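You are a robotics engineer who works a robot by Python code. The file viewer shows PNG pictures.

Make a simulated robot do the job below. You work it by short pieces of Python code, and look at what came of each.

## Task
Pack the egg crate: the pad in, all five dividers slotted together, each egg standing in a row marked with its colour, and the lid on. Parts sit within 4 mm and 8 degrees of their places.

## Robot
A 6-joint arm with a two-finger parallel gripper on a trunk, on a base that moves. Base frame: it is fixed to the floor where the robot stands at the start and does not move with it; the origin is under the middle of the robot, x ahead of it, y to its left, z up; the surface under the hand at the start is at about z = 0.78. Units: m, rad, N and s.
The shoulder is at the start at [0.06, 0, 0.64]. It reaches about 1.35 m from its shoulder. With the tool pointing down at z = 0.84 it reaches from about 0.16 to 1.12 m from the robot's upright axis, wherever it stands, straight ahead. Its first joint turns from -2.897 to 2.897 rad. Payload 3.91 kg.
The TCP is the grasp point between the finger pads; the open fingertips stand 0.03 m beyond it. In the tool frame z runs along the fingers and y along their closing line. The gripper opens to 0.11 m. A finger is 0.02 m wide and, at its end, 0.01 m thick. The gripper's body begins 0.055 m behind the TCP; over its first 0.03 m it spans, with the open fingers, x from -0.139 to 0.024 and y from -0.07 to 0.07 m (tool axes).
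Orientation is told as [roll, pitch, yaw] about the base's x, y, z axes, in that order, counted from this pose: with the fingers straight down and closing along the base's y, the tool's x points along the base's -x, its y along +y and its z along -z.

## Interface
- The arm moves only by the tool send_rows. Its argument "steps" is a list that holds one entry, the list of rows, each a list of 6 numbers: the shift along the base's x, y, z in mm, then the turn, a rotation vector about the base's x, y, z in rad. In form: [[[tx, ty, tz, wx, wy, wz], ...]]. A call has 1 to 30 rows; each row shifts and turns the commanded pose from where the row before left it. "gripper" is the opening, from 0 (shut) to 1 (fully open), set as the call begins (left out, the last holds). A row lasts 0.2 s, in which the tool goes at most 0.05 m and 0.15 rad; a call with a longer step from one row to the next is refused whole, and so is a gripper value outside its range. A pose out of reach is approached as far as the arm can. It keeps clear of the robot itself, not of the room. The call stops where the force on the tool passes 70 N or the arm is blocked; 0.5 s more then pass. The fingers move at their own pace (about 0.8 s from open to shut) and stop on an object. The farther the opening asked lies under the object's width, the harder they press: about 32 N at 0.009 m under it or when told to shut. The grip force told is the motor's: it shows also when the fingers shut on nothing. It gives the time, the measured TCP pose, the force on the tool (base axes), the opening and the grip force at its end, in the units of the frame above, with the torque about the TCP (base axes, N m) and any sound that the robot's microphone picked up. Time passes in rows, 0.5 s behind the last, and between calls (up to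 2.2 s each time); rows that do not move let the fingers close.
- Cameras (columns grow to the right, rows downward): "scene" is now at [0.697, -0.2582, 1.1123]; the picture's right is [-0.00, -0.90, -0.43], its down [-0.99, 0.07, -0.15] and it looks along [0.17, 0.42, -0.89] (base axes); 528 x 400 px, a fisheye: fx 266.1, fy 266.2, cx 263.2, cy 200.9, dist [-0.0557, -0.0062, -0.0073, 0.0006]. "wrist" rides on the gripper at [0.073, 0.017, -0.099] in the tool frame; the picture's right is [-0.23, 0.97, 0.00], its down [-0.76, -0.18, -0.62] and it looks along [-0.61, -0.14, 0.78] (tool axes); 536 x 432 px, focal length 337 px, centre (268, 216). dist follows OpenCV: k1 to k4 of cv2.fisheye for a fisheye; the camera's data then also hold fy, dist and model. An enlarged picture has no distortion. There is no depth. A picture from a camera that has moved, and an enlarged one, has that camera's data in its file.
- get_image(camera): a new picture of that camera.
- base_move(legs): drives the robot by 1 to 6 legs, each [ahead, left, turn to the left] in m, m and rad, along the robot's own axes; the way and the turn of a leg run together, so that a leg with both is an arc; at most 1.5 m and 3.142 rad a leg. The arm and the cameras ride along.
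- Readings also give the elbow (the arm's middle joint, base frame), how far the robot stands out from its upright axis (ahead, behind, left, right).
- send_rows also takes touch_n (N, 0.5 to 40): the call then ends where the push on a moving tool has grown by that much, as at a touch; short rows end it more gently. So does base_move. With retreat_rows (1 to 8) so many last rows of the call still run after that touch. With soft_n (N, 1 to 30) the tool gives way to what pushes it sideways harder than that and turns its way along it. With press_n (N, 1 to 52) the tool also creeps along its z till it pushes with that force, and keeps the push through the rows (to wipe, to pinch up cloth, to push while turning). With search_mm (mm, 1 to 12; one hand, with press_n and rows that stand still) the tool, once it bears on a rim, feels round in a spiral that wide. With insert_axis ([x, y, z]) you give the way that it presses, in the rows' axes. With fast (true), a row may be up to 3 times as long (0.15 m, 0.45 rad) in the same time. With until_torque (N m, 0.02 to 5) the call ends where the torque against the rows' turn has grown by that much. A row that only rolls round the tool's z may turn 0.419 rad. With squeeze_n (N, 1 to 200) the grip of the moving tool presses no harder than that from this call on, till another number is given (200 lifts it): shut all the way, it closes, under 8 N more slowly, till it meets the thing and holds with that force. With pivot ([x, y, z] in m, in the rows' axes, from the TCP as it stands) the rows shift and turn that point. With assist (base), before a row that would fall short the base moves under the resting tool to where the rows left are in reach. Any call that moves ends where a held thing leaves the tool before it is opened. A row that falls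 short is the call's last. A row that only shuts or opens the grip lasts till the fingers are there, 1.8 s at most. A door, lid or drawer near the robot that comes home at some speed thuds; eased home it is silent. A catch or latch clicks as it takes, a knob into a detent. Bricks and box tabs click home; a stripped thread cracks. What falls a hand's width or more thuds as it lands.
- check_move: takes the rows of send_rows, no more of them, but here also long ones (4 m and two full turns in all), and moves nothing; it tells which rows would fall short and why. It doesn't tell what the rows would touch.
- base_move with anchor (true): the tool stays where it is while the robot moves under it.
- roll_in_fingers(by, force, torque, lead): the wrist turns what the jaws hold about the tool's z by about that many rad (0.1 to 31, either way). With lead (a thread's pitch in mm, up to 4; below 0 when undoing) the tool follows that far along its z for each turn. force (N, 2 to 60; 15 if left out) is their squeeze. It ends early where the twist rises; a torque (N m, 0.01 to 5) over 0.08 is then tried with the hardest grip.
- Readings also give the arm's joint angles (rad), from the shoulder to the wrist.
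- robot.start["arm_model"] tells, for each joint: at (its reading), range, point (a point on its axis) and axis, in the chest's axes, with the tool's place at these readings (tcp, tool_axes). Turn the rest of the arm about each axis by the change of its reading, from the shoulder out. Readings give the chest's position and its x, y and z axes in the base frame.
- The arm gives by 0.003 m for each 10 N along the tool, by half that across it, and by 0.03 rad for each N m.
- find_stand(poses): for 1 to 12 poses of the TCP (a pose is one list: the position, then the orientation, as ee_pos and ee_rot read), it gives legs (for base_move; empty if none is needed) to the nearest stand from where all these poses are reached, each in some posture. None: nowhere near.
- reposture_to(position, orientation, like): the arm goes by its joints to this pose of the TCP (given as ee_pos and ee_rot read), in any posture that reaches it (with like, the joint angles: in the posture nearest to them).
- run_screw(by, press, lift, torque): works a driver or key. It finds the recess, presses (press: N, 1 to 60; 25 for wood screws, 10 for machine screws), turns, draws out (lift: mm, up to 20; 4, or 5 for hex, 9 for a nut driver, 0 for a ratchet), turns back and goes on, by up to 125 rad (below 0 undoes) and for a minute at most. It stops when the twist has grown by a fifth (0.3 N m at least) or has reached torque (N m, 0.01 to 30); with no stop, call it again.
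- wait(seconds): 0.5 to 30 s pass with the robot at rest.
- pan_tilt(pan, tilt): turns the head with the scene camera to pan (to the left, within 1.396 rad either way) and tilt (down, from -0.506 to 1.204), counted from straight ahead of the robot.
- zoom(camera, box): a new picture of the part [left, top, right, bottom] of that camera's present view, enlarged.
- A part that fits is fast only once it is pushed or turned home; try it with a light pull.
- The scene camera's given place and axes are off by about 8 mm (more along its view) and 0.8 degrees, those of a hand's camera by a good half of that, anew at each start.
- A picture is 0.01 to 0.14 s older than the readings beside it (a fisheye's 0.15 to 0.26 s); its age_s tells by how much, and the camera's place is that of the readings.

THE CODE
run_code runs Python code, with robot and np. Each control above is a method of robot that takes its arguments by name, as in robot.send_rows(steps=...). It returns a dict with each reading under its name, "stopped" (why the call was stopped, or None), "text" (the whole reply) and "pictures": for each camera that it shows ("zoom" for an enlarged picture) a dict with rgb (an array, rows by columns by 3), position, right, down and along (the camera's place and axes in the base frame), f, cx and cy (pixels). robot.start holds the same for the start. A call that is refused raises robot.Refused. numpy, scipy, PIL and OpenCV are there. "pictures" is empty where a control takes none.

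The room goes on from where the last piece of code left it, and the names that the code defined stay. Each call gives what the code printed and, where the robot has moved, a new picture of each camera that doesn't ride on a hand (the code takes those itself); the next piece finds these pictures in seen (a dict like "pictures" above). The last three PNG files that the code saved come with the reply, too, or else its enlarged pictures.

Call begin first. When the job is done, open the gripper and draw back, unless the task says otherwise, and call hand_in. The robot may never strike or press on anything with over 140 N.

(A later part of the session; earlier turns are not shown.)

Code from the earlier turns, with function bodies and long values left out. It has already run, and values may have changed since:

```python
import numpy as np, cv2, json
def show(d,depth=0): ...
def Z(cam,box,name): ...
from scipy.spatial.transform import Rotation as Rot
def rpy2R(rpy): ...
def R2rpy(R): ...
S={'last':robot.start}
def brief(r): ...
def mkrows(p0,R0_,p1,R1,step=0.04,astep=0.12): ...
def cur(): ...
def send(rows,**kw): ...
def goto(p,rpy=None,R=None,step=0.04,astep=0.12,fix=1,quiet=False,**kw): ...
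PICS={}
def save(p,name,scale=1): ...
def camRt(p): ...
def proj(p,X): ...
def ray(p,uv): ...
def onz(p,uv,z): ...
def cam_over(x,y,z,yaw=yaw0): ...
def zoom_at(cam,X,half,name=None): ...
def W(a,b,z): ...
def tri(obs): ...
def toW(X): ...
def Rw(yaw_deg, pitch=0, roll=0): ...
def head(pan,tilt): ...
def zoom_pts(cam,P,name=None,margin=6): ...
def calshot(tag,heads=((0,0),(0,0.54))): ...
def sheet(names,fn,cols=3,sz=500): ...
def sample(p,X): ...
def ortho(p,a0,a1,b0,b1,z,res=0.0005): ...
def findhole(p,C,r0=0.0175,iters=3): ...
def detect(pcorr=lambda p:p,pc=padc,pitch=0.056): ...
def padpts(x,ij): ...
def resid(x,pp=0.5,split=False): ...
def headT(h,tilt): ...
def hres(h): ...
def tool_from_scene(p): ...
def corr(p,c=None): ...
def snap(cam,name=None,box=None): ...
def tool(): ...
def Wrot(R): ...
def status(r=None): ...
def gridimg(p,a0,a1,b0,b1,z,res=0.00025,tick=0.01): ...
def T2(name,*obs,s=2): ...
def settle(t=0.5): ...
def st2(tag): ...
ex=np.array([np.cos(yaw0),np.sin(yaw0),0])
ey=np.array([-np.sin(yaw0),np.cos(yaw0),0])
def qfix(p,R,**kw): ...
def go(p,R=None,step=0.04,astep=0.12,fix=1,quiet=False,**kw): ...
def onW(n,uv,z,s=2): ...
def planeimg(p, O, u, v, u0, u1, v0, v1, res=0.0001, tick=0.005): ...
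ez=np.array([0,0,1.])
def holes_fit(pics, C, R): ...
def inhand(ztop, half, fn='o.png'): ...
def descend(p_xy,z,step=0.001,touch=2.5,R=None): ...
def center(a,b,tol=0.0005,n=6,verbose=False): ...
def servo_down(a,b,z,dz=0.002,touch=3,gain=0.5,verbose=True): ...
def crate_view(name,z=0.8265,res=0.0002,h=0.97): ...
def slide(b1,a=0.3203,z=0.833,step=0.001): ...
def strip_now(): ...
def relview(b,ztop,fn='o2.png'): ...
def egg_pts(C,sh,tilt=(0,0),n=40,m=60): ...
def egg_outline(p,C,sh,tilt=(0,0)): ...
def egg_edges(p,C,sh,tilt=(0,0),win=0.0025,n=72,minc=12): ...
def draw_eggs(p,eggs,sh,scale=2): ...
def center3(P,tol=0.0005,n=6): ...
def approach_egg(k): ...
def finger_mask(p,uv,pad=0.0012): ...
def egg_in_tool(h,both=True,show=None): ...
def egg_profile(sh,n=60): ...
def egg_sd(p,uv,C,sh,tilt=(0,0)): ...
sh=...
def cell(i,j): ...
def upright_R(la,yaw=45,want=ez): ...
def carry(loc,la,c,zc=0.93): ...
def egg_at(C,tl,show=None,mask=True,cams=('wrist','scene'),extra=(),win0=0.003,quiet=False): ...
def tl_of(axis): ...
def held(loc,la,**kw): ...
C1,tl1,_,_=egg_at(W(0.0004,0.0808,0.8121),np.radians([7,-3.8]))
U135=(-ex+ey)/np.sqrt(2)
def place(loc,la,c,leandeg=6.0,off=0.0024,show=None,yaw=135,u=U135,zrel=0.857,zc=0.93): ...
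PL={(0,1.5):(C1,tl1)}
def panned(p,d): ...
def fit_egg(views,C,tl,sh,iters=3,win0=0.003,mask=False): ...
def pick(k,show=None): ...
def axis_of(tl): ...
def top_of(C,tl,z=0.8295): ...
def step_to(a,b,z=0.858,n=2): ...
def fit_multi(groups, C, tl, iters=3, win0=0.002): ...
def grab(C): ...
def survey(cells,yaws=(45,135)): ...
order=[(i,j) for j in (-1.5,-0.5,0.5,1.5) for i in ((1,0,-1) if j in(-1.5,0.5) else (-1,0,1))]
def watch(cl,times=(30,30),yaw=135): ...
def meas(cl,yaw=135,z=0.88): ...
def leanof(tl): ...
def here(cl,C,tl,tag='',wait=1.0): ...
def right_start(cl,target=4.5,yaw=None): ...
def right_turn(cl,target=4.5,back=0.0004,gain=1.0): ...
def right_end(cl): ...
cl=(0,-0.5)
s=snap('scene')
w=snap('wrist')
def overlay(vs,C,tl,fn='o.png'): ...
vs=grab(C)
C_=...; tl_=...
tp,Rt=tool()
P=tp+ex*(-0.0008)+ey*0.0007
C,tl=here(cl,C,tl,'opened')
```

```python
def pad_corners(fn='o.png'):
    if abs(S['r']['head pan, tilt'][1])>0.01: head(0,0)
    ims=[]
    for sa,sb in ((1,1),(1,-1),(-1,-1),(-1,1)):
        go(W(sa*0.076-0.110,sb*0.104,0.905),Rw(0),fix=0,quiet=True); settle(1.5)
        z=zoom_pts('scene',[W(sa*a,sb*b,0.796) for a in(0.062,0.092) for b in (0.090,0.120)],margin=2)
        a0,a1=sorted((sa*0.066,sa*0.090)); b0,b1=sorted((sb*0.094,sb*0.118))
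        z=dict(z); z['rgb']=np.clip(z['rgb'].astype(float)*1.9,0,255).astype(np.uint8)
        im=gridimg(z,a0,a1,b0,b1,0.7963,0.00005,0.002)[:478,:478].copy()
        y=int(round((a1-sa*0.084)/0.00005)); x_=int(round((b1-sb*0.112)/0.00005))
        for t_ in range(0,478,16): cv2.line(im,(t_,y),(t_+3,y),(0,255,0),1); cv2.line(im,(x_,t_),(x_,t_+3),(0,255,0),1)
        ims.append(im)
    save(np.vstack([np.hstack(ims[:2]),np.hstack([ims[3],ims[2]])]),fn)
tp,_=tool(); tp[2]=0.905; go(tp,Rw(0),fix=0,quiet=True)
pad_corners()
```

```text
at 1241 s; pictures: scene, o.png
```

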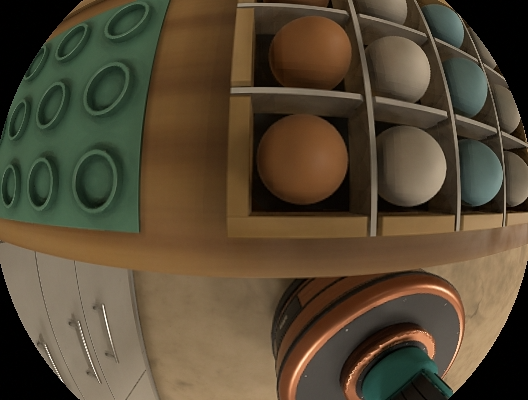

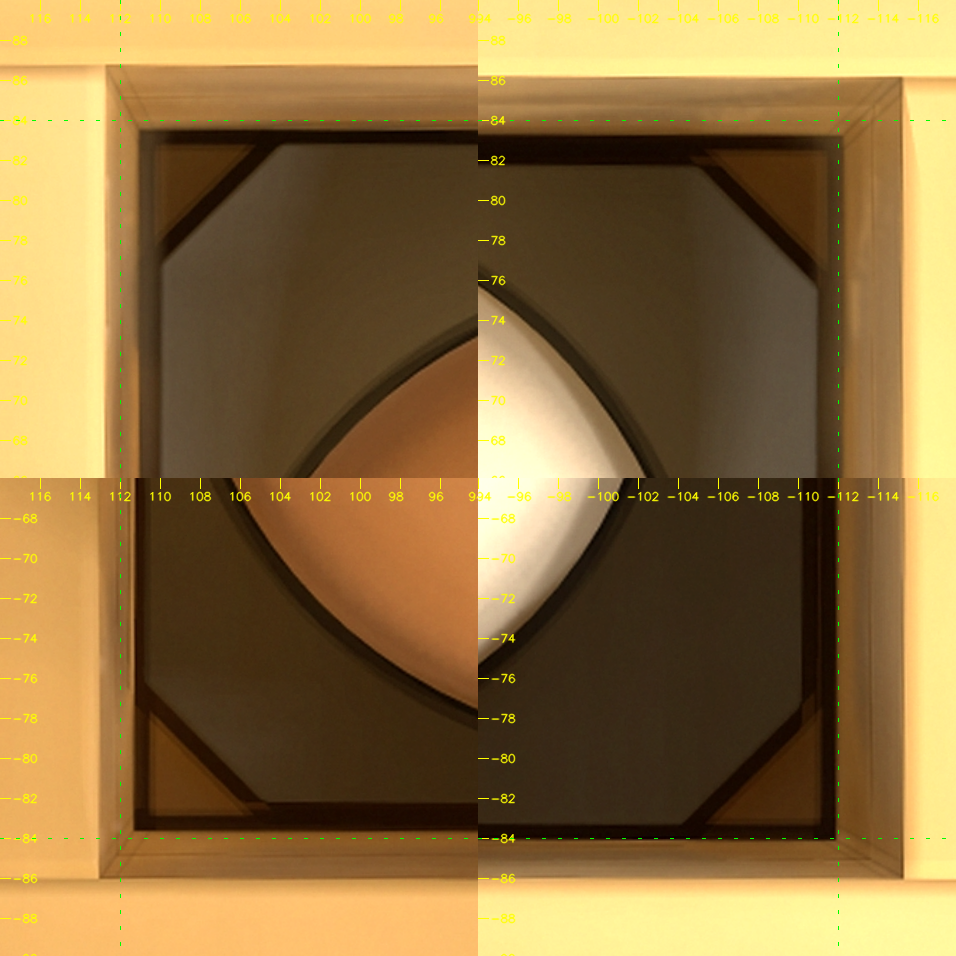

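```python
def leanstr(tl): a_=axis_of(tl); return str(np.round(np.degrees([a_@ex,a_@ey]),1))+' = %.1f'%np.degrees(np.arccos(a_[2]))
for n in ('k6','k7'): PICS[n]['w']=0.048
print('before nudges:')
for cl in sorted(PL):
    if cl==(1,-1.5): continue
    C=W(0.056*cl[0]-0.001,0.056*cl[1]+0.001,0.812); tl=tl_of((ez+U135*0.12)/np.linalg.norm(ez+U135*0.12))
    if cl==(0,1.5): C,tl=C1,tl1
    C,tl,e=fit_multi([[PICS['k6']],[PICS['k7']]],C,tl,iters=3,win0=0.002)
    print(cl,np.round((toW(C)[:2]-0.056*np.array(cl))*1000,1),leanstr(tl),round(e,2))
head(0,0.54)
for cl in PL:
    if cl not in [(1,-1.5),(0,-0.5),(1,-0.5),(0,0.5),(0,-1.5)]: PL[cl]=(PL[cl][0],PL[cl][1]*1.3)
def survey(cells,yaws=(45,135)):
    GV={cl:[] for cl in cells}
    for yw in yaws:
        for cl in cells:
            C=PL[cl][0]; P=C.copy(); P[2]=0.890
            go(P,Rw(yw),fix=0,quiet=True,step=0.03,gripper=0.8); settle(1.5); GV[cl].append(grab(C))
        cells=cells[::-1]
    for cl in sorted(GV):
        C,tl,e=fit_multi(GV[cl],*PL[cl],iters=4,win0=0.003); PL[cl]=(C,tl); o=(toW(C)[:2]-0.056*np.array(cl))*1000
        print(cl,'off cell',np.round(o,1),'=',round(np.hypot(*o),1),'z',round(C[2]*1000,1),'lean',leanstr(tl),'fit',round(e,2))
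    save(np.zeros((8,8,3),np.uint8),'o.png')
    return GV
print('now:'); GV=survey(order)
```

```text
before nudges:
(-1, -1.5) [-1.   5.8] [-2.8  4.1] = 5.0 0.06
(-1, -0.5) [-1.   2.1] [-3.5  6.1] = 7.1 0.08
(-1, 0.5) [-1.5  1.4] [-6.3  5. ] = 8.0 0.09
(-1, 1.5) [-0.7  2.8] [-5.8  6.3] = 8.6 0.08
(0, -1.5) [-1.6  1.7] [-5.6  5.2] = 7.6 0.01
(0, -0.5) [-1.5  1.8] [-4.2  2.3] = 4.8 0.04
(0, 0.5) [-0.8  1.8] [-6.4  6.2] = 9.0 0.03
(0, 1.5) [-0.4 -2.5] [-3.2 -3.8] = 5.0 0.02
(1, -0.5) [-1.5  1.5] [-7.   3.1] = 7.6 0.04
(1, 0.5) [-1.   0.7] [-5.7  3. ] = 6.5 0.02
(1, 1.5) [-1.3 -0.3] [-7.2  5.7] = 9.2 0.03
now:
(-1, -1.5) off cell [-2.8  2.1] = 3.5 z 811.7 lean [-8.1  8.1] = 11.5 fit 0.1
(-1, -0.5) off cell [-2.4  2.2] = 3.2 z 811.7 lean [-7.8  8.8] = 11.8 fit 0.09
(-1, 0.5) off cell [-2.3  2. ] = 3.0 z 811.7 lean [-8.2  8.4] = 11.8 fit 0.1
(-1, 1.5) off cell [-1.6  2.5] = 2.9 z 811.5 lean [-8.   9.8] = 12.7 fit 0.1
(0, -1.5) off cell [-2.6  2.1] = 3.3 z 811.5 lean [-9.3  9.7] = 13.5 fit 0.09
(0, -0.5) off cell [-0.8  2.1] = 2.3 z 811.9 lean [1.6 6.6] = 6.8 fit 0.1
(0, 0.5) off cell [-2.1  1.9] = 2.9 z 811.5 lean [-8.9  9.3] = 13.0 fit 0.1
(0, 1.5) off cell [-0.7 -2.4] = 2.5 z 811.9 lean [-5.4 -6.4] = 8.4 fit 0.07
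(1, -1.5) off cell [1.7 0.3] = 1.7 z 812.0 lean [4.6 2.5] = 5.2 fit 0.09
(1, -0.5) off cell [-2.3  1.8] = 2.9 z 811.6 lean [-9.8  9.2] = 13.6 fit 0.1
(1, 0.5) off cell [-1.9  1.8] = 2.6 z 811.7 lean [-8.7  7.8] = 11.8 fit 0.1
(1, 1.5) off cell [-1.8  1.7] = 2.5 z 811.5 lean [-9.2 10.2] = 13.9 fit 0.1
at 1305 s; pictures: scene, o.png
```

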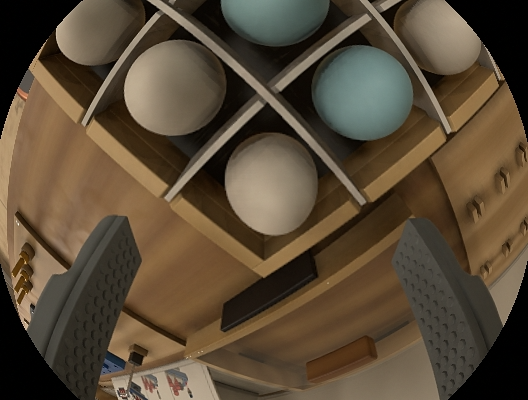

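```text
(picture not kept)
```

```python
def hinge_start(cl,ztip=0.8277,pitch_frac=0.4,sq=5):
    C,tl=PL[cl]; ln,w_=leanof(tl)
    yaw=np.degrees(np.arctan2(w_@ey,w_@ex)); yaw=(yaw+20)%180-20
    P=C.copy(); P[2]=0.885; go(P,Rw(yaw),fix=0,quiet=True,gripper=0.42)
    C,tl=here(cl,C,tl,'before',1.5); ln,w_=leanof(tl)
    n_=np.cross(ez,w_); R=Rot.from_rotvec(n_*np.radians(ln)*pitch_frac).as_matrix()@Rw(yaw)
    T=top_of(C,tl,ztip+0.0015); P=T-R[:,2]*0.0285+R[:,1]*0.0003
    go(P+ez*0.022,R,step=0.01,quiet=True)
    r=go(P,R,step=0.003,touch_n=2,fix=0,quiet=True); assert not r['stopped']
    center3(P,tol=0.0004); status()
    send([[0]*6]*8,gripper=0,squeeze_n=sq); status()
    C,tl=here(cl,C,tl,'clamped'); PL[cl]=(C,tl)
def turn_to(cl,off,lean_ab=(0,0),dz=0.0,n=8,touch=6):
    # rigid move of the held egg to an offset from its cell (mm) and a lean (deg)
    C,tl=PL[cl]; a0=axis_of(tl); a1=ez+ex*np.radians(lean_ab[0])+ey*np.radians(lean_ab[1]); a1/=np.linalg.norm(a1)
    v=np.cross(a0,a1); s_=np.linalg.norm(v); rv=v/max(s_,1e-9)*np.arcsin(s_); Q=Rot.from_rotvec(rv).as_matrix()
    C1_=W(0.056*cl[0]+off[0]/1000,0.056*cl[1]+off[1]/1000,0.8121+dz)
    tp,Rt=tool(); P=C1_+Q@(tp-C)
    r=send([list((P-tp)*1000/n)+list(rv/n)]*n+[[0]*6]*2,touch_n=touch); status()
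    C,tl=here(cl,C1_,tl_of(a1),'turned'); PL[cl]=(C,tl)
cl=(1,-0.5)
hinge_start(cl)
turn_to(cl,(0,0),(0,0),dz=0.0005)
overlay(grab(PL[cl][0]),*PL[cl])
```

```text
before (1, -0.5) off [-2.6  2. ] z 811.2 lean [-9.7  9.8] = 13.9 fit 0.06
W [ 48.5 -21.  857.6] ypr [136.86   5.43   0.44] F [ 0.7 -0.6  0.1] T [0.01 0.   0.01] w 0.0455 ff 0.0 stop None 
W [ 48.6 -21.1 859.2] ypr [136.82   5.75   0.48] F [-1.6  0.1  3.3] T [-0.09 -0.   -0.02] w 0.0309 ff 4.9 stop None 
   clamped (1, -0.5) off [-1.   0.4] z 811.4 lean [-7.1  7.1] = 10.1 fit 0.12
W [ 55.3 -27.6 860.9] ypr [136.6   -4.37  -0.04] F [-0.   0.6  3.3] T [ 0.   -0.01 -0.01] w 0.0306 ff 4.4 stop None 
   turned (1, -0.5) off [ 0.8 -0.8] z 812.1 lean [-2.1  1. ] = 2.3 fit 0.1
at 1321 s; pictures: scene, o.png
```

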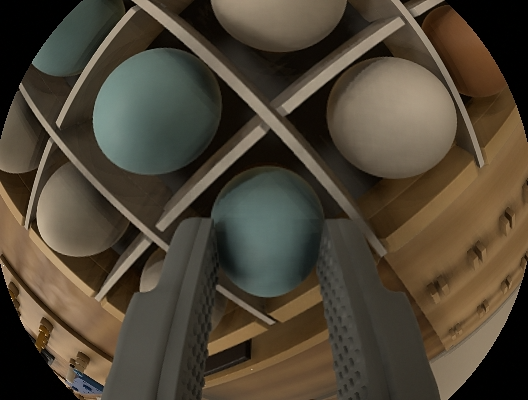

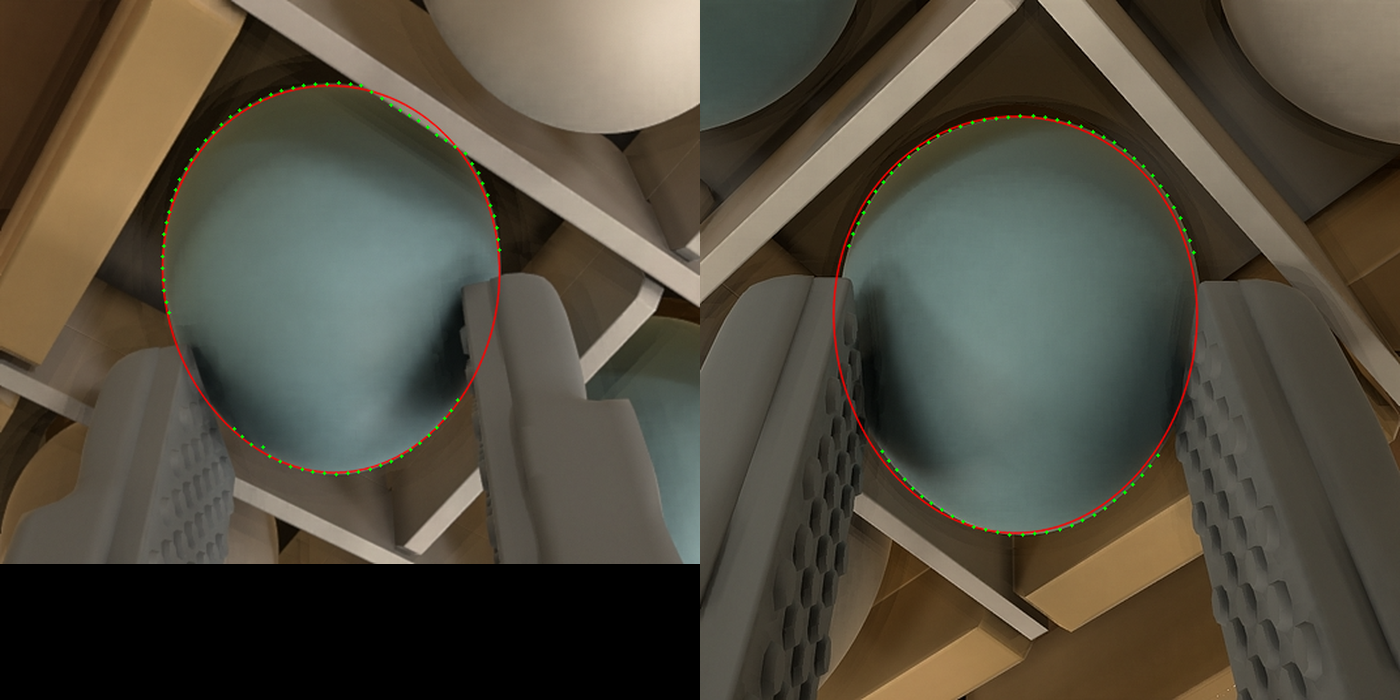

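```python
C,tl=PL[cl]
send([[0]*6]*6,gripper=0.345); status()
C,tl=here(cl,C,tl,'opened'); PL[cl]=(C,tl)
overlay(grab(C),C,tl)
```

```text
W [ 55.9 -27.6 860. ] ypr [136.59  -4.49   0.12] F [-0.2 -0.1 -0.1] T [-0.01 -0.   -0.02] w 0.0383 ff 0.0 stop None 
   opened (1, -0.5) off [-0.6 -0.9] z 812.1 lean [-21.4  25. ] = 35.1 fit 0.2
at 1323 s; pictures: scene, o.png
```

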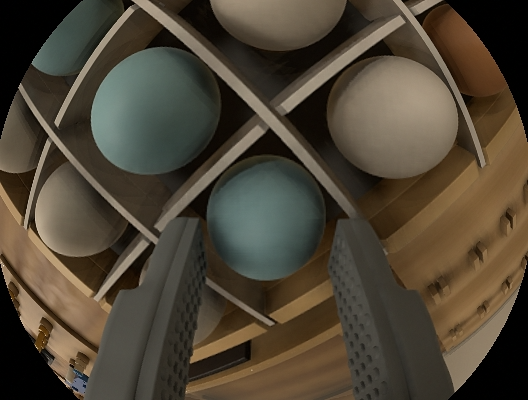

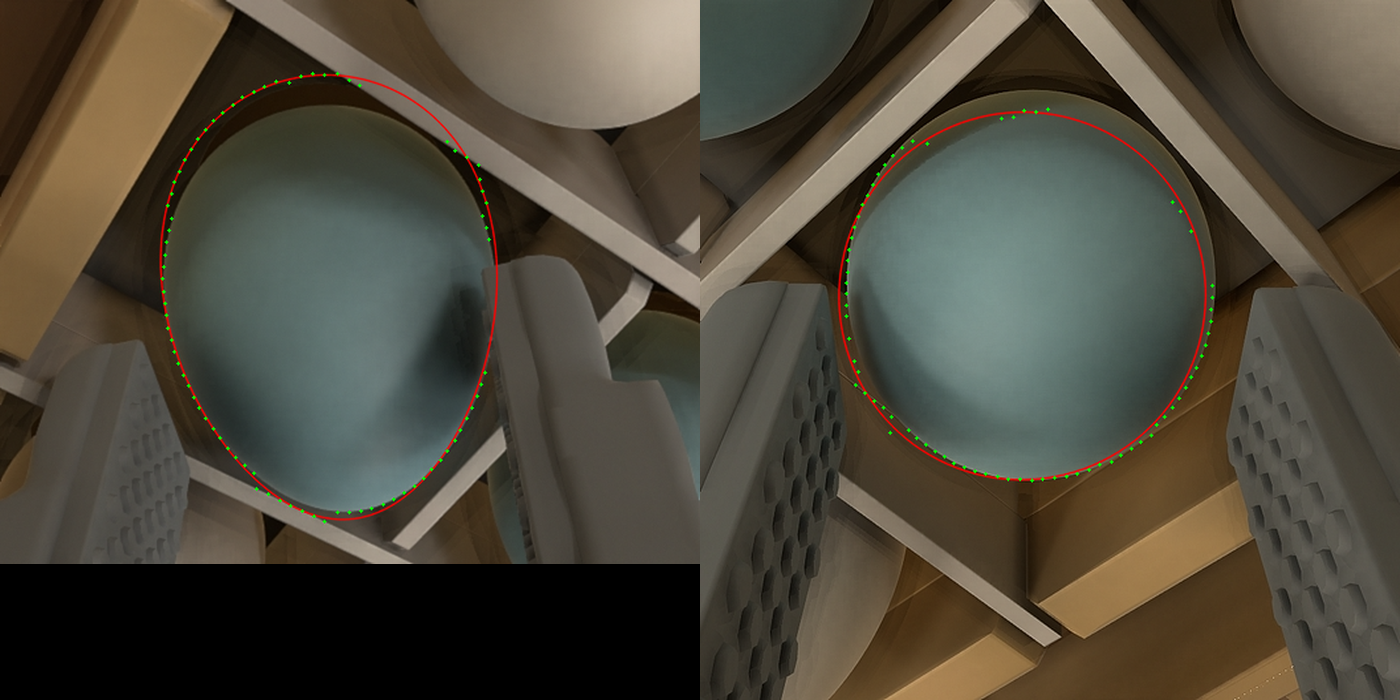

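```python
def edge_score(vs,C,tl):
    sc=0
    for v in vs:
        if 'grad' not in v:
            im=cv2.GaussianBlur(v['rgb'].astype(np.float32),(0,0),2.5)
            v['grad']=(cv2.Sobel(im,cv2.CV_32F,1,0)/8,cv2.Sobel(im,cv2.CV_32F,0,1)/8)
        H=cv2.convexHull(proj(v,egg_pts(C,sh,tl,30,48)).astype(np.float32))[:,0,:]
        tg=np.roll(H,-1,0)-np.roll(H,1,0); L=np.linalg.norm(tg,axis=1); nr=np.stack([tg[:,1],-tg[:,0]],-1)/L[:,None]
        xi=np.clip(np.round(H[:,0]).astype(int),0,v['rgb'].shape[1]-1); yi=np.clip(np.round(H[:,1]).astype(int),0,v['rgb'].shape[0]-1)
        g=np.linalg.norm(v['grad'][0][yi,xi]*nr[:,:1]+v['grad'][1][yi,xi]*nr[:,1:],axis=1)
        sc+=(np.minimum(g,5)*L).sum()/L.sum()
    return sc
def unit(v): return v/np.linalg.norm(v)
def here(cl,C,tl,tag='',wait=1.0,wide=False):
    settle(wait); cc=W(0.056*cl[0],0.056*cl[1],0.812)
    box=[cc+np.array([a,b,c])*0.025 for a in(-1,1) for b in(-1,1) for c in (-0.8,1.2)]
    vs=[zoom_pts(cm,box,margin=0) for cm in ('wrist','scene')]
    for v in vs: v['w']=S['r']['grip_width']
    starts=[(C,tl)]
    if wide:
        pole=C-axis_of(tl)*0.0237; cand=[]
        for la_ in np.arange(-14,15,2.):
            for lb_ in np.arange(-14,15,2.):
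                a_=unit(ez+ex*np.radians(la_)+ey*np.radians(lb_)); Cc=pole+a_*0.0237; Cc[2]=0.812
                if np.linalg.norm(Cc-cc)<0.0052: cand.append((edge_score(vs,Cc,tl_of(a_)),Cc,tl_of(a_)))
        cand.sort(key=lambda t_:-t_[0]); starts+=[c_[1:] for c_ in cand[:2]]
    res=[]
    for C_,tl_ in starts:
        C_,tl_,e=fit_multi([vs],C_,tl_,iters=3,win0=0.002); res.append((edge_score(vs,C_,tl_),C_,tl_,e))
    sc,C,tl,e=max(res,key=lambda t_:t_[0]); o=(toW(C)[:2]-0.056*np.array(cl))*1000
    a_=axis_of(tl); po=o-23.7*np.array([a_@ex,a_@ey])
    print('  ',tag,cl,'off',np.round(o,1),'pole',np.round(po,1),'z',round(C[2]*1000,1),'lean',leanstr(tl),'fit',round(e,2),'score',round(sc,1))
    S['vs']=vs
    return C,tl
a_=unit(ez+ex*np.radians(-2.1)+ey*np.radians(1.0))
PL[cl]=here(cl,W(0.0568,-0.0288,0.8121),tl_of(a_),'opened',wide=True)
overlay(S['vs'],*PL[cl])
```

```text
opened (1, -0.5) off [-2.5  1.7] pole [ 1.9 -1.9] z 812.0 lean [-10.7   8.5] = 13.8 fit 0.11 score 8.1
at 1324 s; pictures: scene, o.png
```

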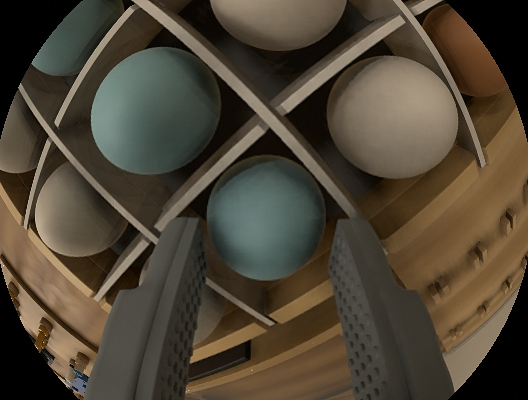

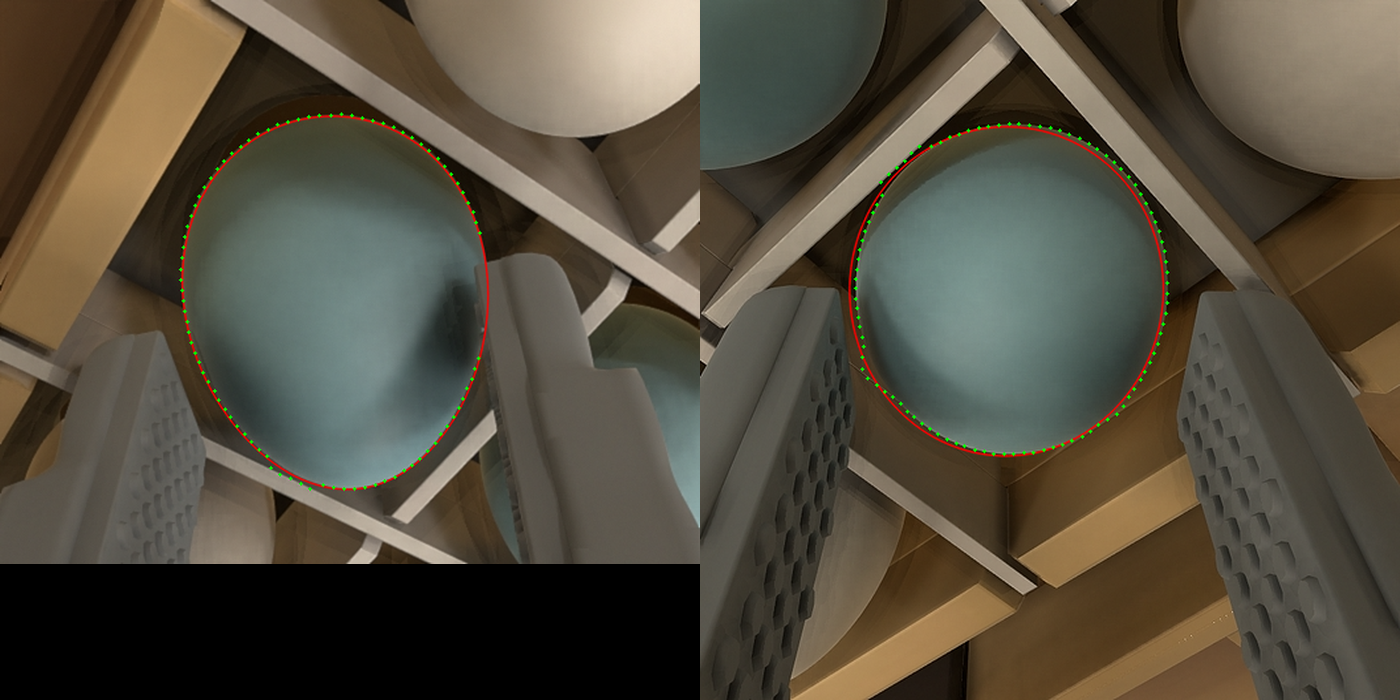

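```python
def holec(cl): return W(0.056*cl[0]+0.0049*0.056*cl[1],0.056*cl[1]-0.0049*0.056*cl[0]+0.0000,0)
def hor(v): v=v.copy(); v[2]=0; return v
def Kof(C,tl): return hor(C-axis_of(tl)*0.0025)
def poleof(C,tl): return hor(C-axis_of(tl)*0.0237)
def hinge_start(cl,ztip=0.8272,sq=4,yaw=None):
    C,tl=PL[cl]; ln,w_=leanof(tl)
    if yaw is None: yaw=np.degrees(np.arctan2(w_@ey,w_@ex)); yaw=(yaw+20)%180-20
    tp,_=tool()
    if tp[2]<0.88: send([[0]*6]*3,gripper=0.42); send([[0,0,(0.887-tp[2])*1000/6,0,0,0]]*6)
    P=C.copy(); P[2]=0.885; R=Rw(yaw); go(P,R,fix=0,quiet=True,gripper=0.42)
    C,tl=here(cl,C,tl,'before',1.5)
    T=top_of(C,tl,ztip+0.002); P=T+R[:,1]*0.0003; P[2]=ztip+0.030
    go(P+ez*0.022,R,step=0.01,quiet=True)
    r=go(P,R,step=0.003,touch_n=2,fix=0,quiet=True); assert not r['stopped']
    center3(P,tol=0.0004); status()
    send([[0]*6]*8,gripper=0,squeeze_n=sq); status()
    PL[cl]=here(cl,C,tl,'clamped',wide=True)
def roll_to(cl,Kt,tag='rolled'):
    # roll the pinched egg so that its round end's centre comes to Kt
    C,tl=PL[cl]; dK=Kt-Kof(C,tl); dl=dK/0.0212; tp,Rt=tool()
    y_=hor(Rt[:,1]); y_=unit(y_); rv=np.cross(ez,y_*(dl@y_))     # along the closing line the hand turns with the egg
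    d=dl*0.0415+y_*(dl@y_)*0.028; n=5
    r=send([list(d*1000/n)+list(rv/n)]*n+[[0]*6]*2,touch_n=6); status()
    a_=unit(axis_of(tl)+dl); Cn=C+dl*0.0237
    PL[cl]=here(cl,Cn,tl_of(a_),tag,wide=True)
def spin(cl,deg,K=None):
    C,tl=PL[cl]; K=Kof(C,tl) if K is None else K; tp,Rt=tool(); n=int(np.ceil(abs(np.radians(deg))/0.12)); rows=[]; p=tp
    for i in range(1,n+1):
        Q=Rot.from_rotvec(ez*np.radians(deg)*i/n).as_matrix(); q=K+Q@(tp-K); rows.append(list((q-p)*1000)+[0,0,np.radians(deg)/n]); p=q
    r=send(rows+[[0]*6]*2); status()
    PL[cl]=here(cl,K+Q@(C-K),tl_of(Q@axis_of(tl)),'spun',wide=True)
hinge_start(cl)
p1=holec(cl)-U135*0.0004
Kt=(poleof(*PL[cl])+p1)/2; print('K target',(toW(Kt)[:2]-0.056*np.array(cl))*1000)
roll_to(cl,Kt)
```

```text
before (1, -0.5) off [-2.6  1.6] pole [ 2. -2.] z 812.0 lean [-11.    8.8] = 14.2 fit 0.08 score 8.9
W [ 49.9 -23.7 857.4] ypr [141.87  -0.38   0.02] F [-0.3 -0.  -0.1] T [-0.01  0.03 -0.05] w 0.0464 ff 0.1 stop None 
W [ 49.9 -23.5 857.5] ypr [141.88  -0.37   0.24] F [ 0.3 -0.4  0. ] T [ 0.02 -0.04 -0.01] w 0.0336 ff 3.7 stop None 
   clamped (1, -0.5) off [-2.3  1.8] pole [ 2.2 -1.8] z 812.2 lean [-11.    8.7] = 14.1 fit 0.11 score 7.5
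K target [ 1.1895 -1.1822]
W [ 55.5 -28.4 857.9] ypr [141.9   -0.53  -0.32] F [-1.7  1.2  3.2] T [ 0.07  0.02 -0.01] w 0.0335 ff 3.6 stop None 
   rolled (1, -0.5) off [ 2.2 -1.6] pole [ 4.9 -3.4] z 812.6 lean [-6.4  4.4] = 7.8 fit 0.11 score 8.4
at 1340 s; pictures: scene, 3360_zoom.png, 3367_zoom.png, 3370_zoom.png
```

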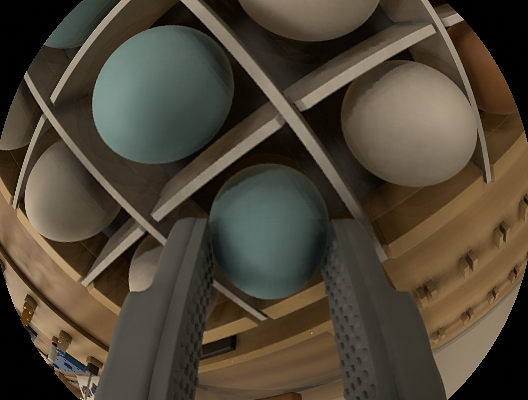

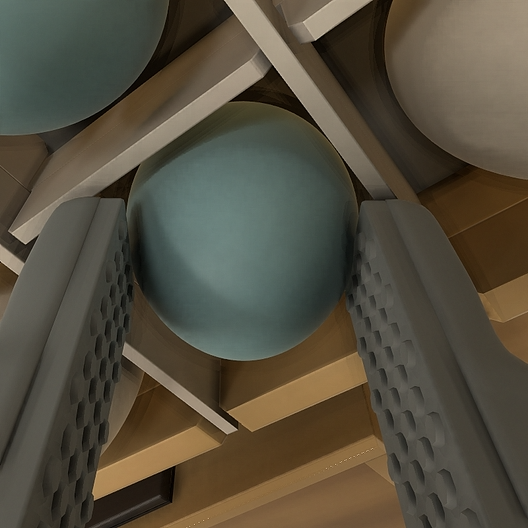

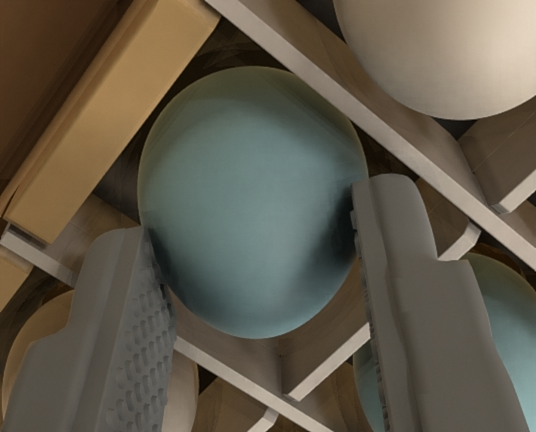

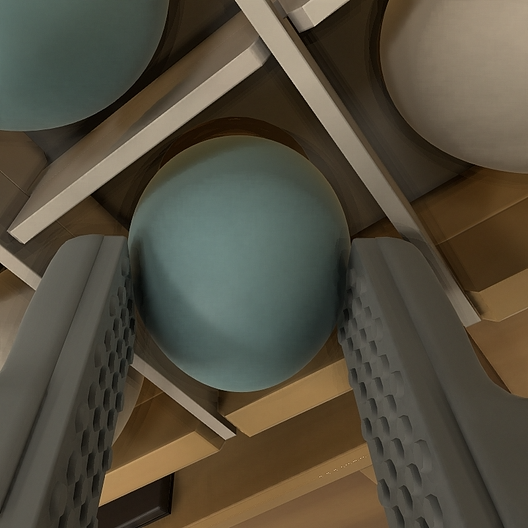

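```python
def turn_to(cl,off,lean_ab=(0,0),dz=0.0,n=6,touch=5,tag='turned'):
    C,tl=PL[cl]; a0=axis_of(tl); a1=unit(ez+ex*np.radians(lean_ab[0])+ey*np.radians(lean_ab[1]))
    v=np.cross(a0,a1); s_=np.linalg.norm(v); rv=v/max(s_,1e-9)*np.arcsin(s_); Q=Rot.from_rotvec(rv).as_matrix()
    C1_=W(0.056*cl[0]+off[0]/1000,0.056*cl[1]+off[1]/1000,0.8121+dz)
    tp,Rt=tool(); P=C1_+Q@(tp-C)
    r=send([list((P-tp)*1000/n)+list(rv/n)]*n+[[0]*6]*2,touch_n=touch); status()
    PL[cl]=here(cl,C1_,tl_of(a1),tag,wide=True)
    save(np.zeros((8,8,3),np.uint8),'o.png')
turn_to(cl,(0,0),(-3,2),dz=0.0008)
```

```text
W [ 56.9 -29.6 857.5] ypr [141.65  -4.47  -0.29] F [ 0.2 -0.3  0.5] T [-0.03  0.02  0.  ] w 0.0335 ff 3.1 stop None 
   turned (1, -0.5) off [ 1.2 -0.9] pole [ 2.9 -2. ] z 812.1 lean [-4.   2.5] = 4.8 fit 0.1 score 8.4
at 1342 s; pictures: scene, o.png
```

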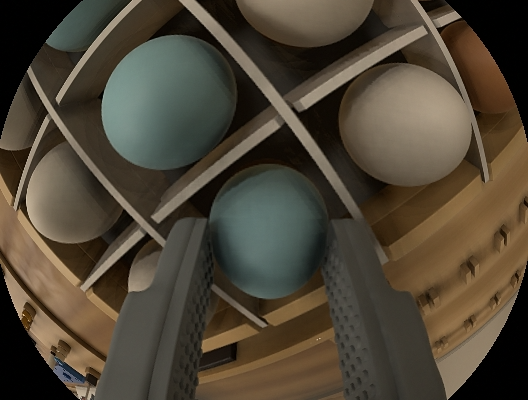

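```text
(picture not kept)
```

```python
turn_to(cl,(0,0),(0,0),dz=0.001)
turn_to(cl,(0,0),(0,0),dz=0.0008,n=3)
```

```text
W [ 58.1 -30.1 858.1] ypr [141.64  -9.17   0.15] F [ 0.3 -0.4 -0.1] T [ 0.01 -0.02  0.03] w 0.0335 ff 3.7 stop None 
   turned (1, -0.5) off [-0.5  0.5] pole [-0.2  0.2] z 812.2 lean [-0.8  0.5] = 0.9 fit 0.11 score 8.4
W [ 59.1 -31.6 859.1] ypr [141.6  -10.15   0.22] F [ 0.1  0.8 -0.3] T [ 0.02  0.01 -0.01] w 0.0335 ff 3.7 stop None 
   turned (1, -0.5) off [-0.2 -0.5] pole [-0.2 -0.4] z 813.9 lean [-0.1 -0.1] = 0.1 fit 0.1 score 8.4
at 1348 s; pictures: scene, o.png
```

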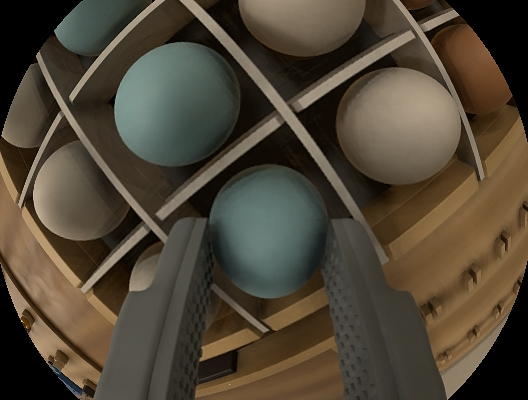

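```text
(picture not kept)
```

```python
def peek(c2,tag='nb'):
    C,tl=PL[c2]; cc=W(0.056*c2[0],0.056*c2[1],0.812)
    box=[cc+np.array([a,b,c])*0.025 for a in(-1,1) for b in(-1,1) for c in (-0.8,1.2)]
    return [zoom_pts(cm,box,margin=0) for cm in ('wrist','scene')]
tp,Rt=tool(); print(np.round(toW(tp)*1000,1))
vs=S['vs']; ims=[]
for v in vs:
    v=dict(v); v['rgb']=np.clip(v['rgb'].astype(float)*2.0,0,255).astype(np.uint8)
    im=gridimg(v,0.030,0.082,-0.054,-0.002,0.7963,0.00008,0.005).copy()
    cv2.circle(im,(int((-0.002+0.028)/0.00008*16),int((0.082-0.056)/0.00008*16)),int(0.0178/0.00008*16),(0,255,0),1,cv2.LINE_AA,4)
    ims.append(im[:648,:648])
save(np.hstack(ims),'o.png')
sv=S['vs']
for c2 in [(0,-0.5),(1,0.5)]:
    here(c2,*PL[c2],'neighbour',wait=0.5,wide=True)
```

```text
[ 59.1 -31.5 859.1]
   neighbour (0, -0.5) off [1.2 1.9] pole [-3.  -0.1] z 812.0 lean [10.2  4.9] = 11.4 fit 0.06 score 7.9
   neighbour (1, 0.5) off [-2.2  2.4] pole [ 1.5 -1.6] z 812.0 lean [-9.   9.9] = 13.5 fit 0.04 score 7.7
at 1349 s; pictures: scene, o.png
```

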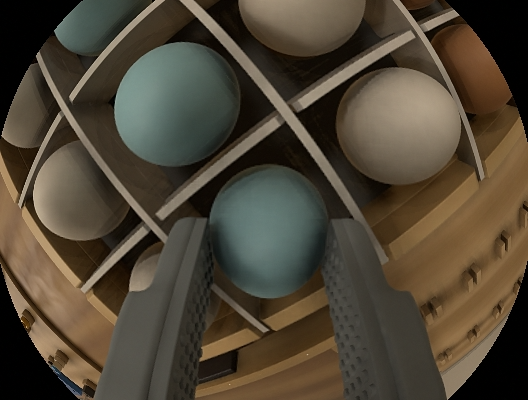

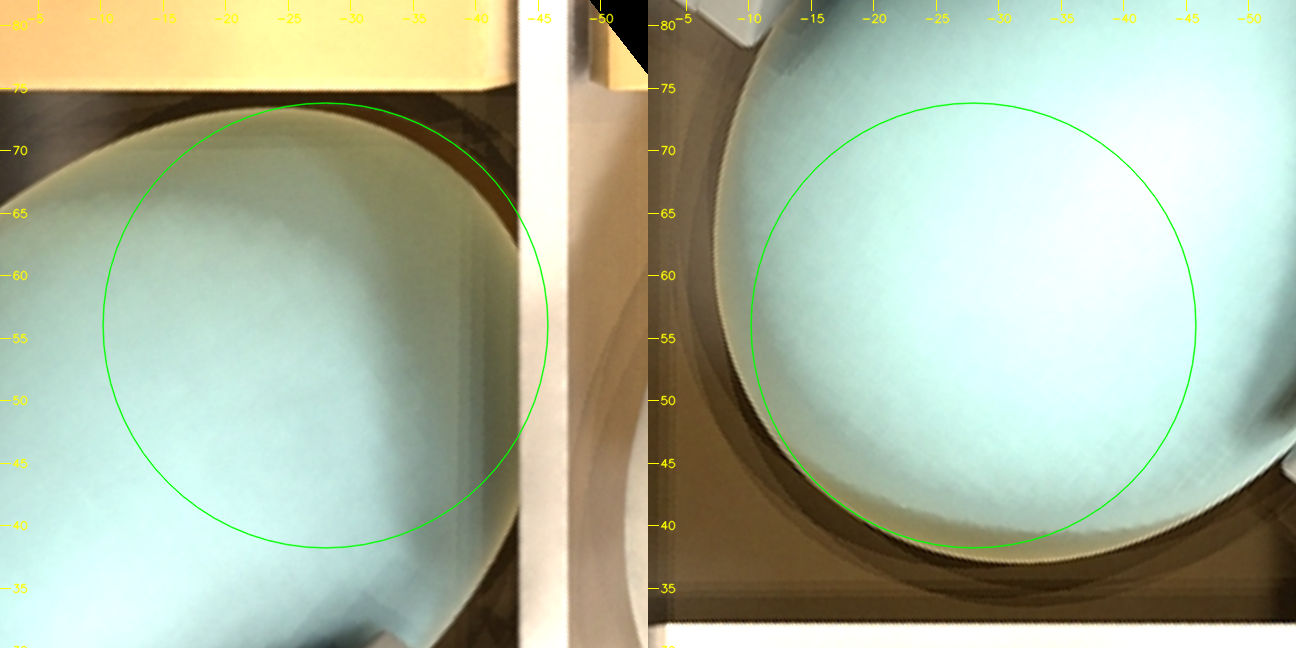

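```python
def set_egg(cl,sg=(-1,1),pole=0.75,ln=1.8,dz=0.0007,iters=5):
    hc=(toW(holec(cl))[:2]-0.056*np.array(cl))*1000; sg=np.array(sg,float)
    tp_=hc+sg*pole; tl_=sg*ln; off=tp_+23.7*np.radians(tl_)
    for i in range(iters):
        C,tl=PL[cl]; a_=axis_of(tl); lv=np.degrees([a_@ex,a_@ey]); o=(toW(C)[:2]-0.056*np.array(cl))*1000; po=o-23.7*np.radians(lv)
        if np.abs(po-tp_).max()<0.4 and (lv*sg).min()>1.0 and (lv*sg).max()<2.8 and 0.8118<C[2]<0.8136: return True
        if np.abs(lv-tl_).max()<0.55:
            tp,_=tool(); d=W(0,0,0)*0+ex*(tp_-po)[0]+ey*(tp_-po)[1]+ez*(0.8121+dz-C[2])*1000
            center3(tp+d/1000,tol=0.00035,n=4); status(); PL[cl]=here(cl,C+d/1000,tl,'shifted')
        else: turn_to(cl,off,tl_,dz,n=4)
    return False
def let_go(cl,sg=(-1,1)):
    C,tl=PL[cl]
    send([[0]*6]*5,gripper=0.345); status()
    send([[0,0,1.5,0,0,0]]*2); send([[0]*6]*2,gripper=0.42); send([[0,0,4,0,0,0]]*6,touch_n=3)
    PL[cl]=here(cl,C,tl,'free',wait=1.5,wide=True)
    save(np.zeros((8,8,3),np.uint8),'o.png')
PL[0,-0.5]=(W(0.0012,-0.0261,0.812),tl_of(unit(ez+ex*0.178+ey*0.085)))
ok=set_egg(cl); print(ok)
if ok: let_go(cl)
```

```text
W [ 57.4 -27.6 858.3] ypr [141.49  -7.7    0.76] F [ 1.2  0.3 -0.6] T [-0.02  0.01  0.01] w 0.0335 ff 3.5 stop None 
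   turned (1, -0.5) off [-0.6  1.6] pole [0.  0.5] z 812.7 lean [-1.4  2.8] = 3.2 fit 0.14 score 8.3
W [ 55.7 -29.2 857.6] ypr [141.59  -7.74  -0.13] F [-0.5 -0.6  1.3] T [-0.01 -0.04  0.02] w 0.0335 ff 3.3 stop None 
   turned (1, -0.5) off [-2.   0.7] pole [-1.1 -0.1] z 812.1 lean [-2.2  1.8] = 2.9 fit 0.12 score 8.2
W [ 55.6 -28.4 858.2] ypr [141.58  -7.77  -0.08] F [ 0.6  0.4 -0.1] T [-0.    0.01 -0.02] w 0.0335 ff 3.3 stop None 
   shifted (1, -0.5) off [-1.8  0.8] pole [-0.9 -0.1] z 812.2 lean [-2.1  2.1] = 3.0 fit 0.13 score 8.3
W [ 56.  -28.2 858.6] ypr [141.58  -7.77  -0.08] F [ 0.  -0.3 -0.5] T [ 0.04  0.01 -0.02] w 0.0335 ff 3.7 stop None 
   shifted (1, -0.5) off [-1.7  1.5] pole [-0.8  0.6] z 812.9 lean [-2.1  2.2] = 3.1 fit 0.14 score 8.2
True
W [ 55.9 -28.1 859. ] ypr [141.57  -7.87   0.02] F [ 0.2 -0.8  0.9] T [0.05 0.01 0.04] w 0.0374 ff 0.1 stop None 
   free (1, -0.5) off [-2.3  0.7] pole [-0.5  0.4] z 812.1 lean [-4.3  0.7] = 4.4 fit 0.08 score 9.3
at 1363 s; pictures: scene, o.png
```

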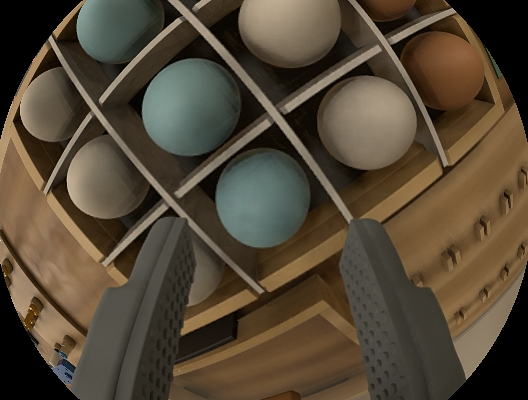

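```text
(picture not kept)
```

```python
def fix_egg(cl,sg=None):
    print('=====',cl)
    C,tl=PL[cl]; ln,w_=leanof(tl)
    if sg is None: sg=(np.sign(w_@ex),np.sign(w_@ey))
    hinge_start(cl)
    if S['r']['grip_width']<0.0325 or S['r']['contact_force'][2]>2.0:
        print('grip rode up'); return False
    hc=(toW(holec(cl))[:2]-0.056*np.array(cl))*1000; s_=np.array(sg,float)
    turn_to(cl,hc+s_*0.9,s_*1.8,dz=0.0009,n=6)
    ok=set_egg(cl,sg); print('set',ok)
    if ok: let_go(cl)
    return ok
for cl in [(1,0.5),(1,1.5)]:
    if not fix_egg(cl): break
```

```text
===== (1, 0.5)
   before (1, 0.5) off [-2.2  2. ] pole [ 1.6 -2.1] z 812.0 lean [-9.2  9.9] = 13.6 fit 0.08 score 9.1
W [ 50.5  33.  856.9] ypr [137.74  -0.19  -0.08] F [0.2 0.3 0. ] T [-0.   -0.02 -0.02] w 0.0467 ff 0.1 stop None 
W [ 50.9  32.9 857.6] ypr [137.75  -0.25   0.14] F [ 0.1 -0.5  0.4] T [0.02 0.02 0.  ] w 0.0333 ff 4.1 stop None 
   clamped (1, 0.5) off [-1.7  1.7] pole [ 1.7 -2.4] z 812.0 lean [-8.1  9.9] = 12.9 fit 0.1 score 8.2
W [ 56.4  25.1 858.4] ypr [137.9  -10.37  -1.73] F [ 0.5 -0.6  0.1] T [-0.01 -0.    0.  ] w 0.0333 ff 3.2 stop None 
   turned (1, 0.5) off [-0.4  0.4] pole [ 1.6 -1.1] z 812.1 lean [-4.9  3.6] = 6.1 fit 0.09 score 8.3
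W [ 58.5  24.2 858.4] ypr [137.76 -13.99  -1.11] F [-0.8  0.   1.3] T [ 0.03  0.02 -0.01] w 0.0333 ff 3.2 stop None 
   turned (1, 0.5) off [-0.4  0.7] pole [ 0.9 -0.5] z 812.1 lean [-3.2  2.9] = 4.3 fit 0.07 score 8.6
W [ 59.   23.9 858.4] ypr [137.71 -15.62  -0.94] F [-0.5 -0.3  0.8] T [-0.03  0.04  0.03] w 0.0332 ff 3.4 stop None 
   turned (1, 0.5) off [-1.2  0.9] pole [ 0.4 -0.6] z 812.1 lean [-3.8  3.7] = 5.3 fit 0.07 score 8.6
W [ 59.7  23.1 859.7] ypr [137.72 -18.49  -0.82] F [-0.4  1.   0.1] T [ 0.03 -0.01  0.  ] w 0.0332 ff 2.5 stop None 
   turned (1, 0.5) off [-1.4  1.2] pole [-0.6  0.3] z 813.6 lean [-1.9  2.1] = 2.9 fit 0.08 score 8.8
W [ 60.   23.4 858.9] ypr [137.72 -18.47  -0.81] F [-0.2 -0.1 -0.6] T [ 0.01  0.03 -0.04] w 0.0332 ff 3.6 stop None 
   shifted (1, 0.5) off [-1.1  1.6] pole [-0.3  0.6] z 812.7 lean [-2.   2.3] = 3.1 fit 0.06 score 8.6
set True
W [ 59.6  23.  859.5] ypr [137.71 -18.5   -0.77] F [-0.2 -0.5 -0.1] T [ 0.   -0.01 -0.02] w 0.0381 ff 0.1 stop None 
   free (1, 0.5) off [-1.5  1.6] pole [-0.1 -0.3] z 812.0 lean [-3.4  4.8] = 5.8 fit 0.09 score 9.4
===== (1, 1.5)
   before (1, 1.5) off [-1.8  2.4] pole [ 1.6 -2.9] z 811.4 lean [-8.3 12.7] = 15.4 fit 0.08 score 8.5
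W [ 51.3  90.4 857.3] ypr [132.18   0.15   0.21] F [ 0.8 -0.2  0.5] T [ 0.02 -0.    0.  ] w 0.0463 ff 0.2 stop None 
W [ 51.2  90.1 856.9] ypr [132.18   0.15   0.34] F [0.2 0.9 1.4] T [0.03 0.01 0.02] w 0.0338 ff 2.2 stop None 
   clamped (1, 1.5) off [-1.9  2.1] pole [ 1.5 -3.1] z 812.0 lean [-8.1 12.6] = 15.2 fit 0.11 score 8.1
W [ 57.1  80.1 859.1] ypr [132.48 -12.28  -2.44] F [ 0.  -0.5 -1.1] T [-0.05 -0.02 -0.03] w 0.0333 ff 3.9 stop None 
   turned (1, 1.5) off [ 1.2 -1.2] pole [ 5.5 -5.3] z 812.2 lean [-10.4  10.1] = 14.7 fit 0.07 score 7.8
W [ 62.5  75.1 857.8] ypr [132.31 -24.24  -1.86] F [ 0.8 -0.2  2. ] T [ 0.02 -0.04  0.  ] w 0.0336 ff 3.0 stop None 
   turned (1, 1.5) off [ 0.7 -0.6] pole [ 2.9 -3. ] z 812.0 lean [-5.5  5.9] = 8.0 fit 0.06 score 7.1
W [ 63.   72.6 858.9] ypr [132.26 -29.81  -1.92] F [ 2.1 -1.3  3.9] T [ 0.04 -0.03 -0.01] w 0.0224 ff 3.6 stop stopped in row 6: the force on the tool changed by as much as was asked; the commanded pose now lies on the row's line, as far along as the tool got 
   turned (1, 1.5) off [-4.4  2.6] pole [ 2.3 -5. ] z 812.1 lean [-16.2  18.4] = 25.3 fit 0.09 score 6.3
W [ 66.4  71.  858.4] ypr [132.02 -33.82  -1.66] F [-0.2 -1.2  4.9] T [0.01 0.04 0.01] w 0.017 ff 3.7 stop stopped in row 3: the force on the tool changed by as much as was asked; the commanded pose now lies on the row's line, as far along as the tool got 
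   turned (1, 1.5) off [-3.1  4. ] pole [ 3.9 -3.8] z 812.1 lean [-16.9  19. ] = 26.3 fit 0.09 score 5.7
W [ 69.   67.  857.3] ypr [132.29 -39.05  -2.02] F [ 2.2 -2.1  8.2] T [0.01 0.05 0.01] w 0.0124 ff 7.0 stop stopped in row 3: the force on the tool changed by as much as was asked; the commanded pose now lies on the row's line, as far along as the tool got 
   turned (1, 1.5) off [-4.4  2.3] pole [ 4.9 -5. ] z 812.2 lean [-22.6  17.7] = 30.0 fit 0.03 score 5.0
W [ 72.2  65.8 855.2] ypr [131.71 -42.75  -1.17] F [0.1 0.  0.1] T [ 0.01 -0.02 -0.01] w 0.0 ff 15.2 stop stopped in row 2: the force on the tool changed by as much as was asked; the commanded pose now lies on the row's line, as far along as the tool got 
   turned (1, 1.5) off [-4.9  2.7] pole [ 3.7 -3.3] z 812.2 lean [-20.9  14.5] = 26.4 fit 0.09 score 5.6
set False
at 1425 s; pictures: scene, o.png
```

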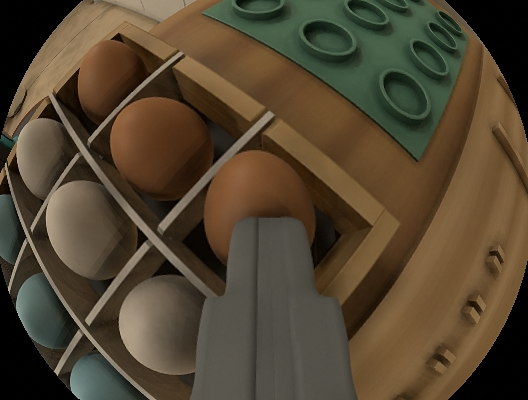

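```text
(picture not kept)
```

```python
tp,Rt=tool()
send([list(-Rt[:,2]*3+ez*1.5)+[0,0,0]]*12,touch_n=4); status()
tp,_=tool(); tp[2]=0.93; go(tp,None,fix=0,quiet=True)
go(W(0.056,0.084,0.93),Rw(135),fix=0,quiet=True,gripper=0.6)
go(W(0.054,0.086,0.89),Rw(135),fix=0)
PL[cl]=here(cl,*PL[cl],'after',1.5,wide=True)
overlay(S['vs'],*PL[cl],fn='o2.png')
sheet([v['rgb'] for v in S['vs']],'o3.png',2,700)
```

```text
W [ 87.6  47.  900.4] ypr [131.71 -42.95  -1.19] F [-1.1  0.8  0.6] T [ 0.03 -0.01 -0.02] w 0.0 ff 14.6 stop None 
W [ 53.5  85.7 889.5] ypr [135.04  -0.03   0.1 ] F [ 0.1  0.  -0.4] T [ 0.06 -0.01  0.  ] w 0.066 ff 0.0 stop None 
   after (1, 1.5) off [-4.6  2.5] pole [ 5.5 -4.5] z 812.0 lean [-24.5  16.9] = 31.2 fit 0.08 score 8.4
at 1432 s; pictures: scene, o2.png, o3.png
```

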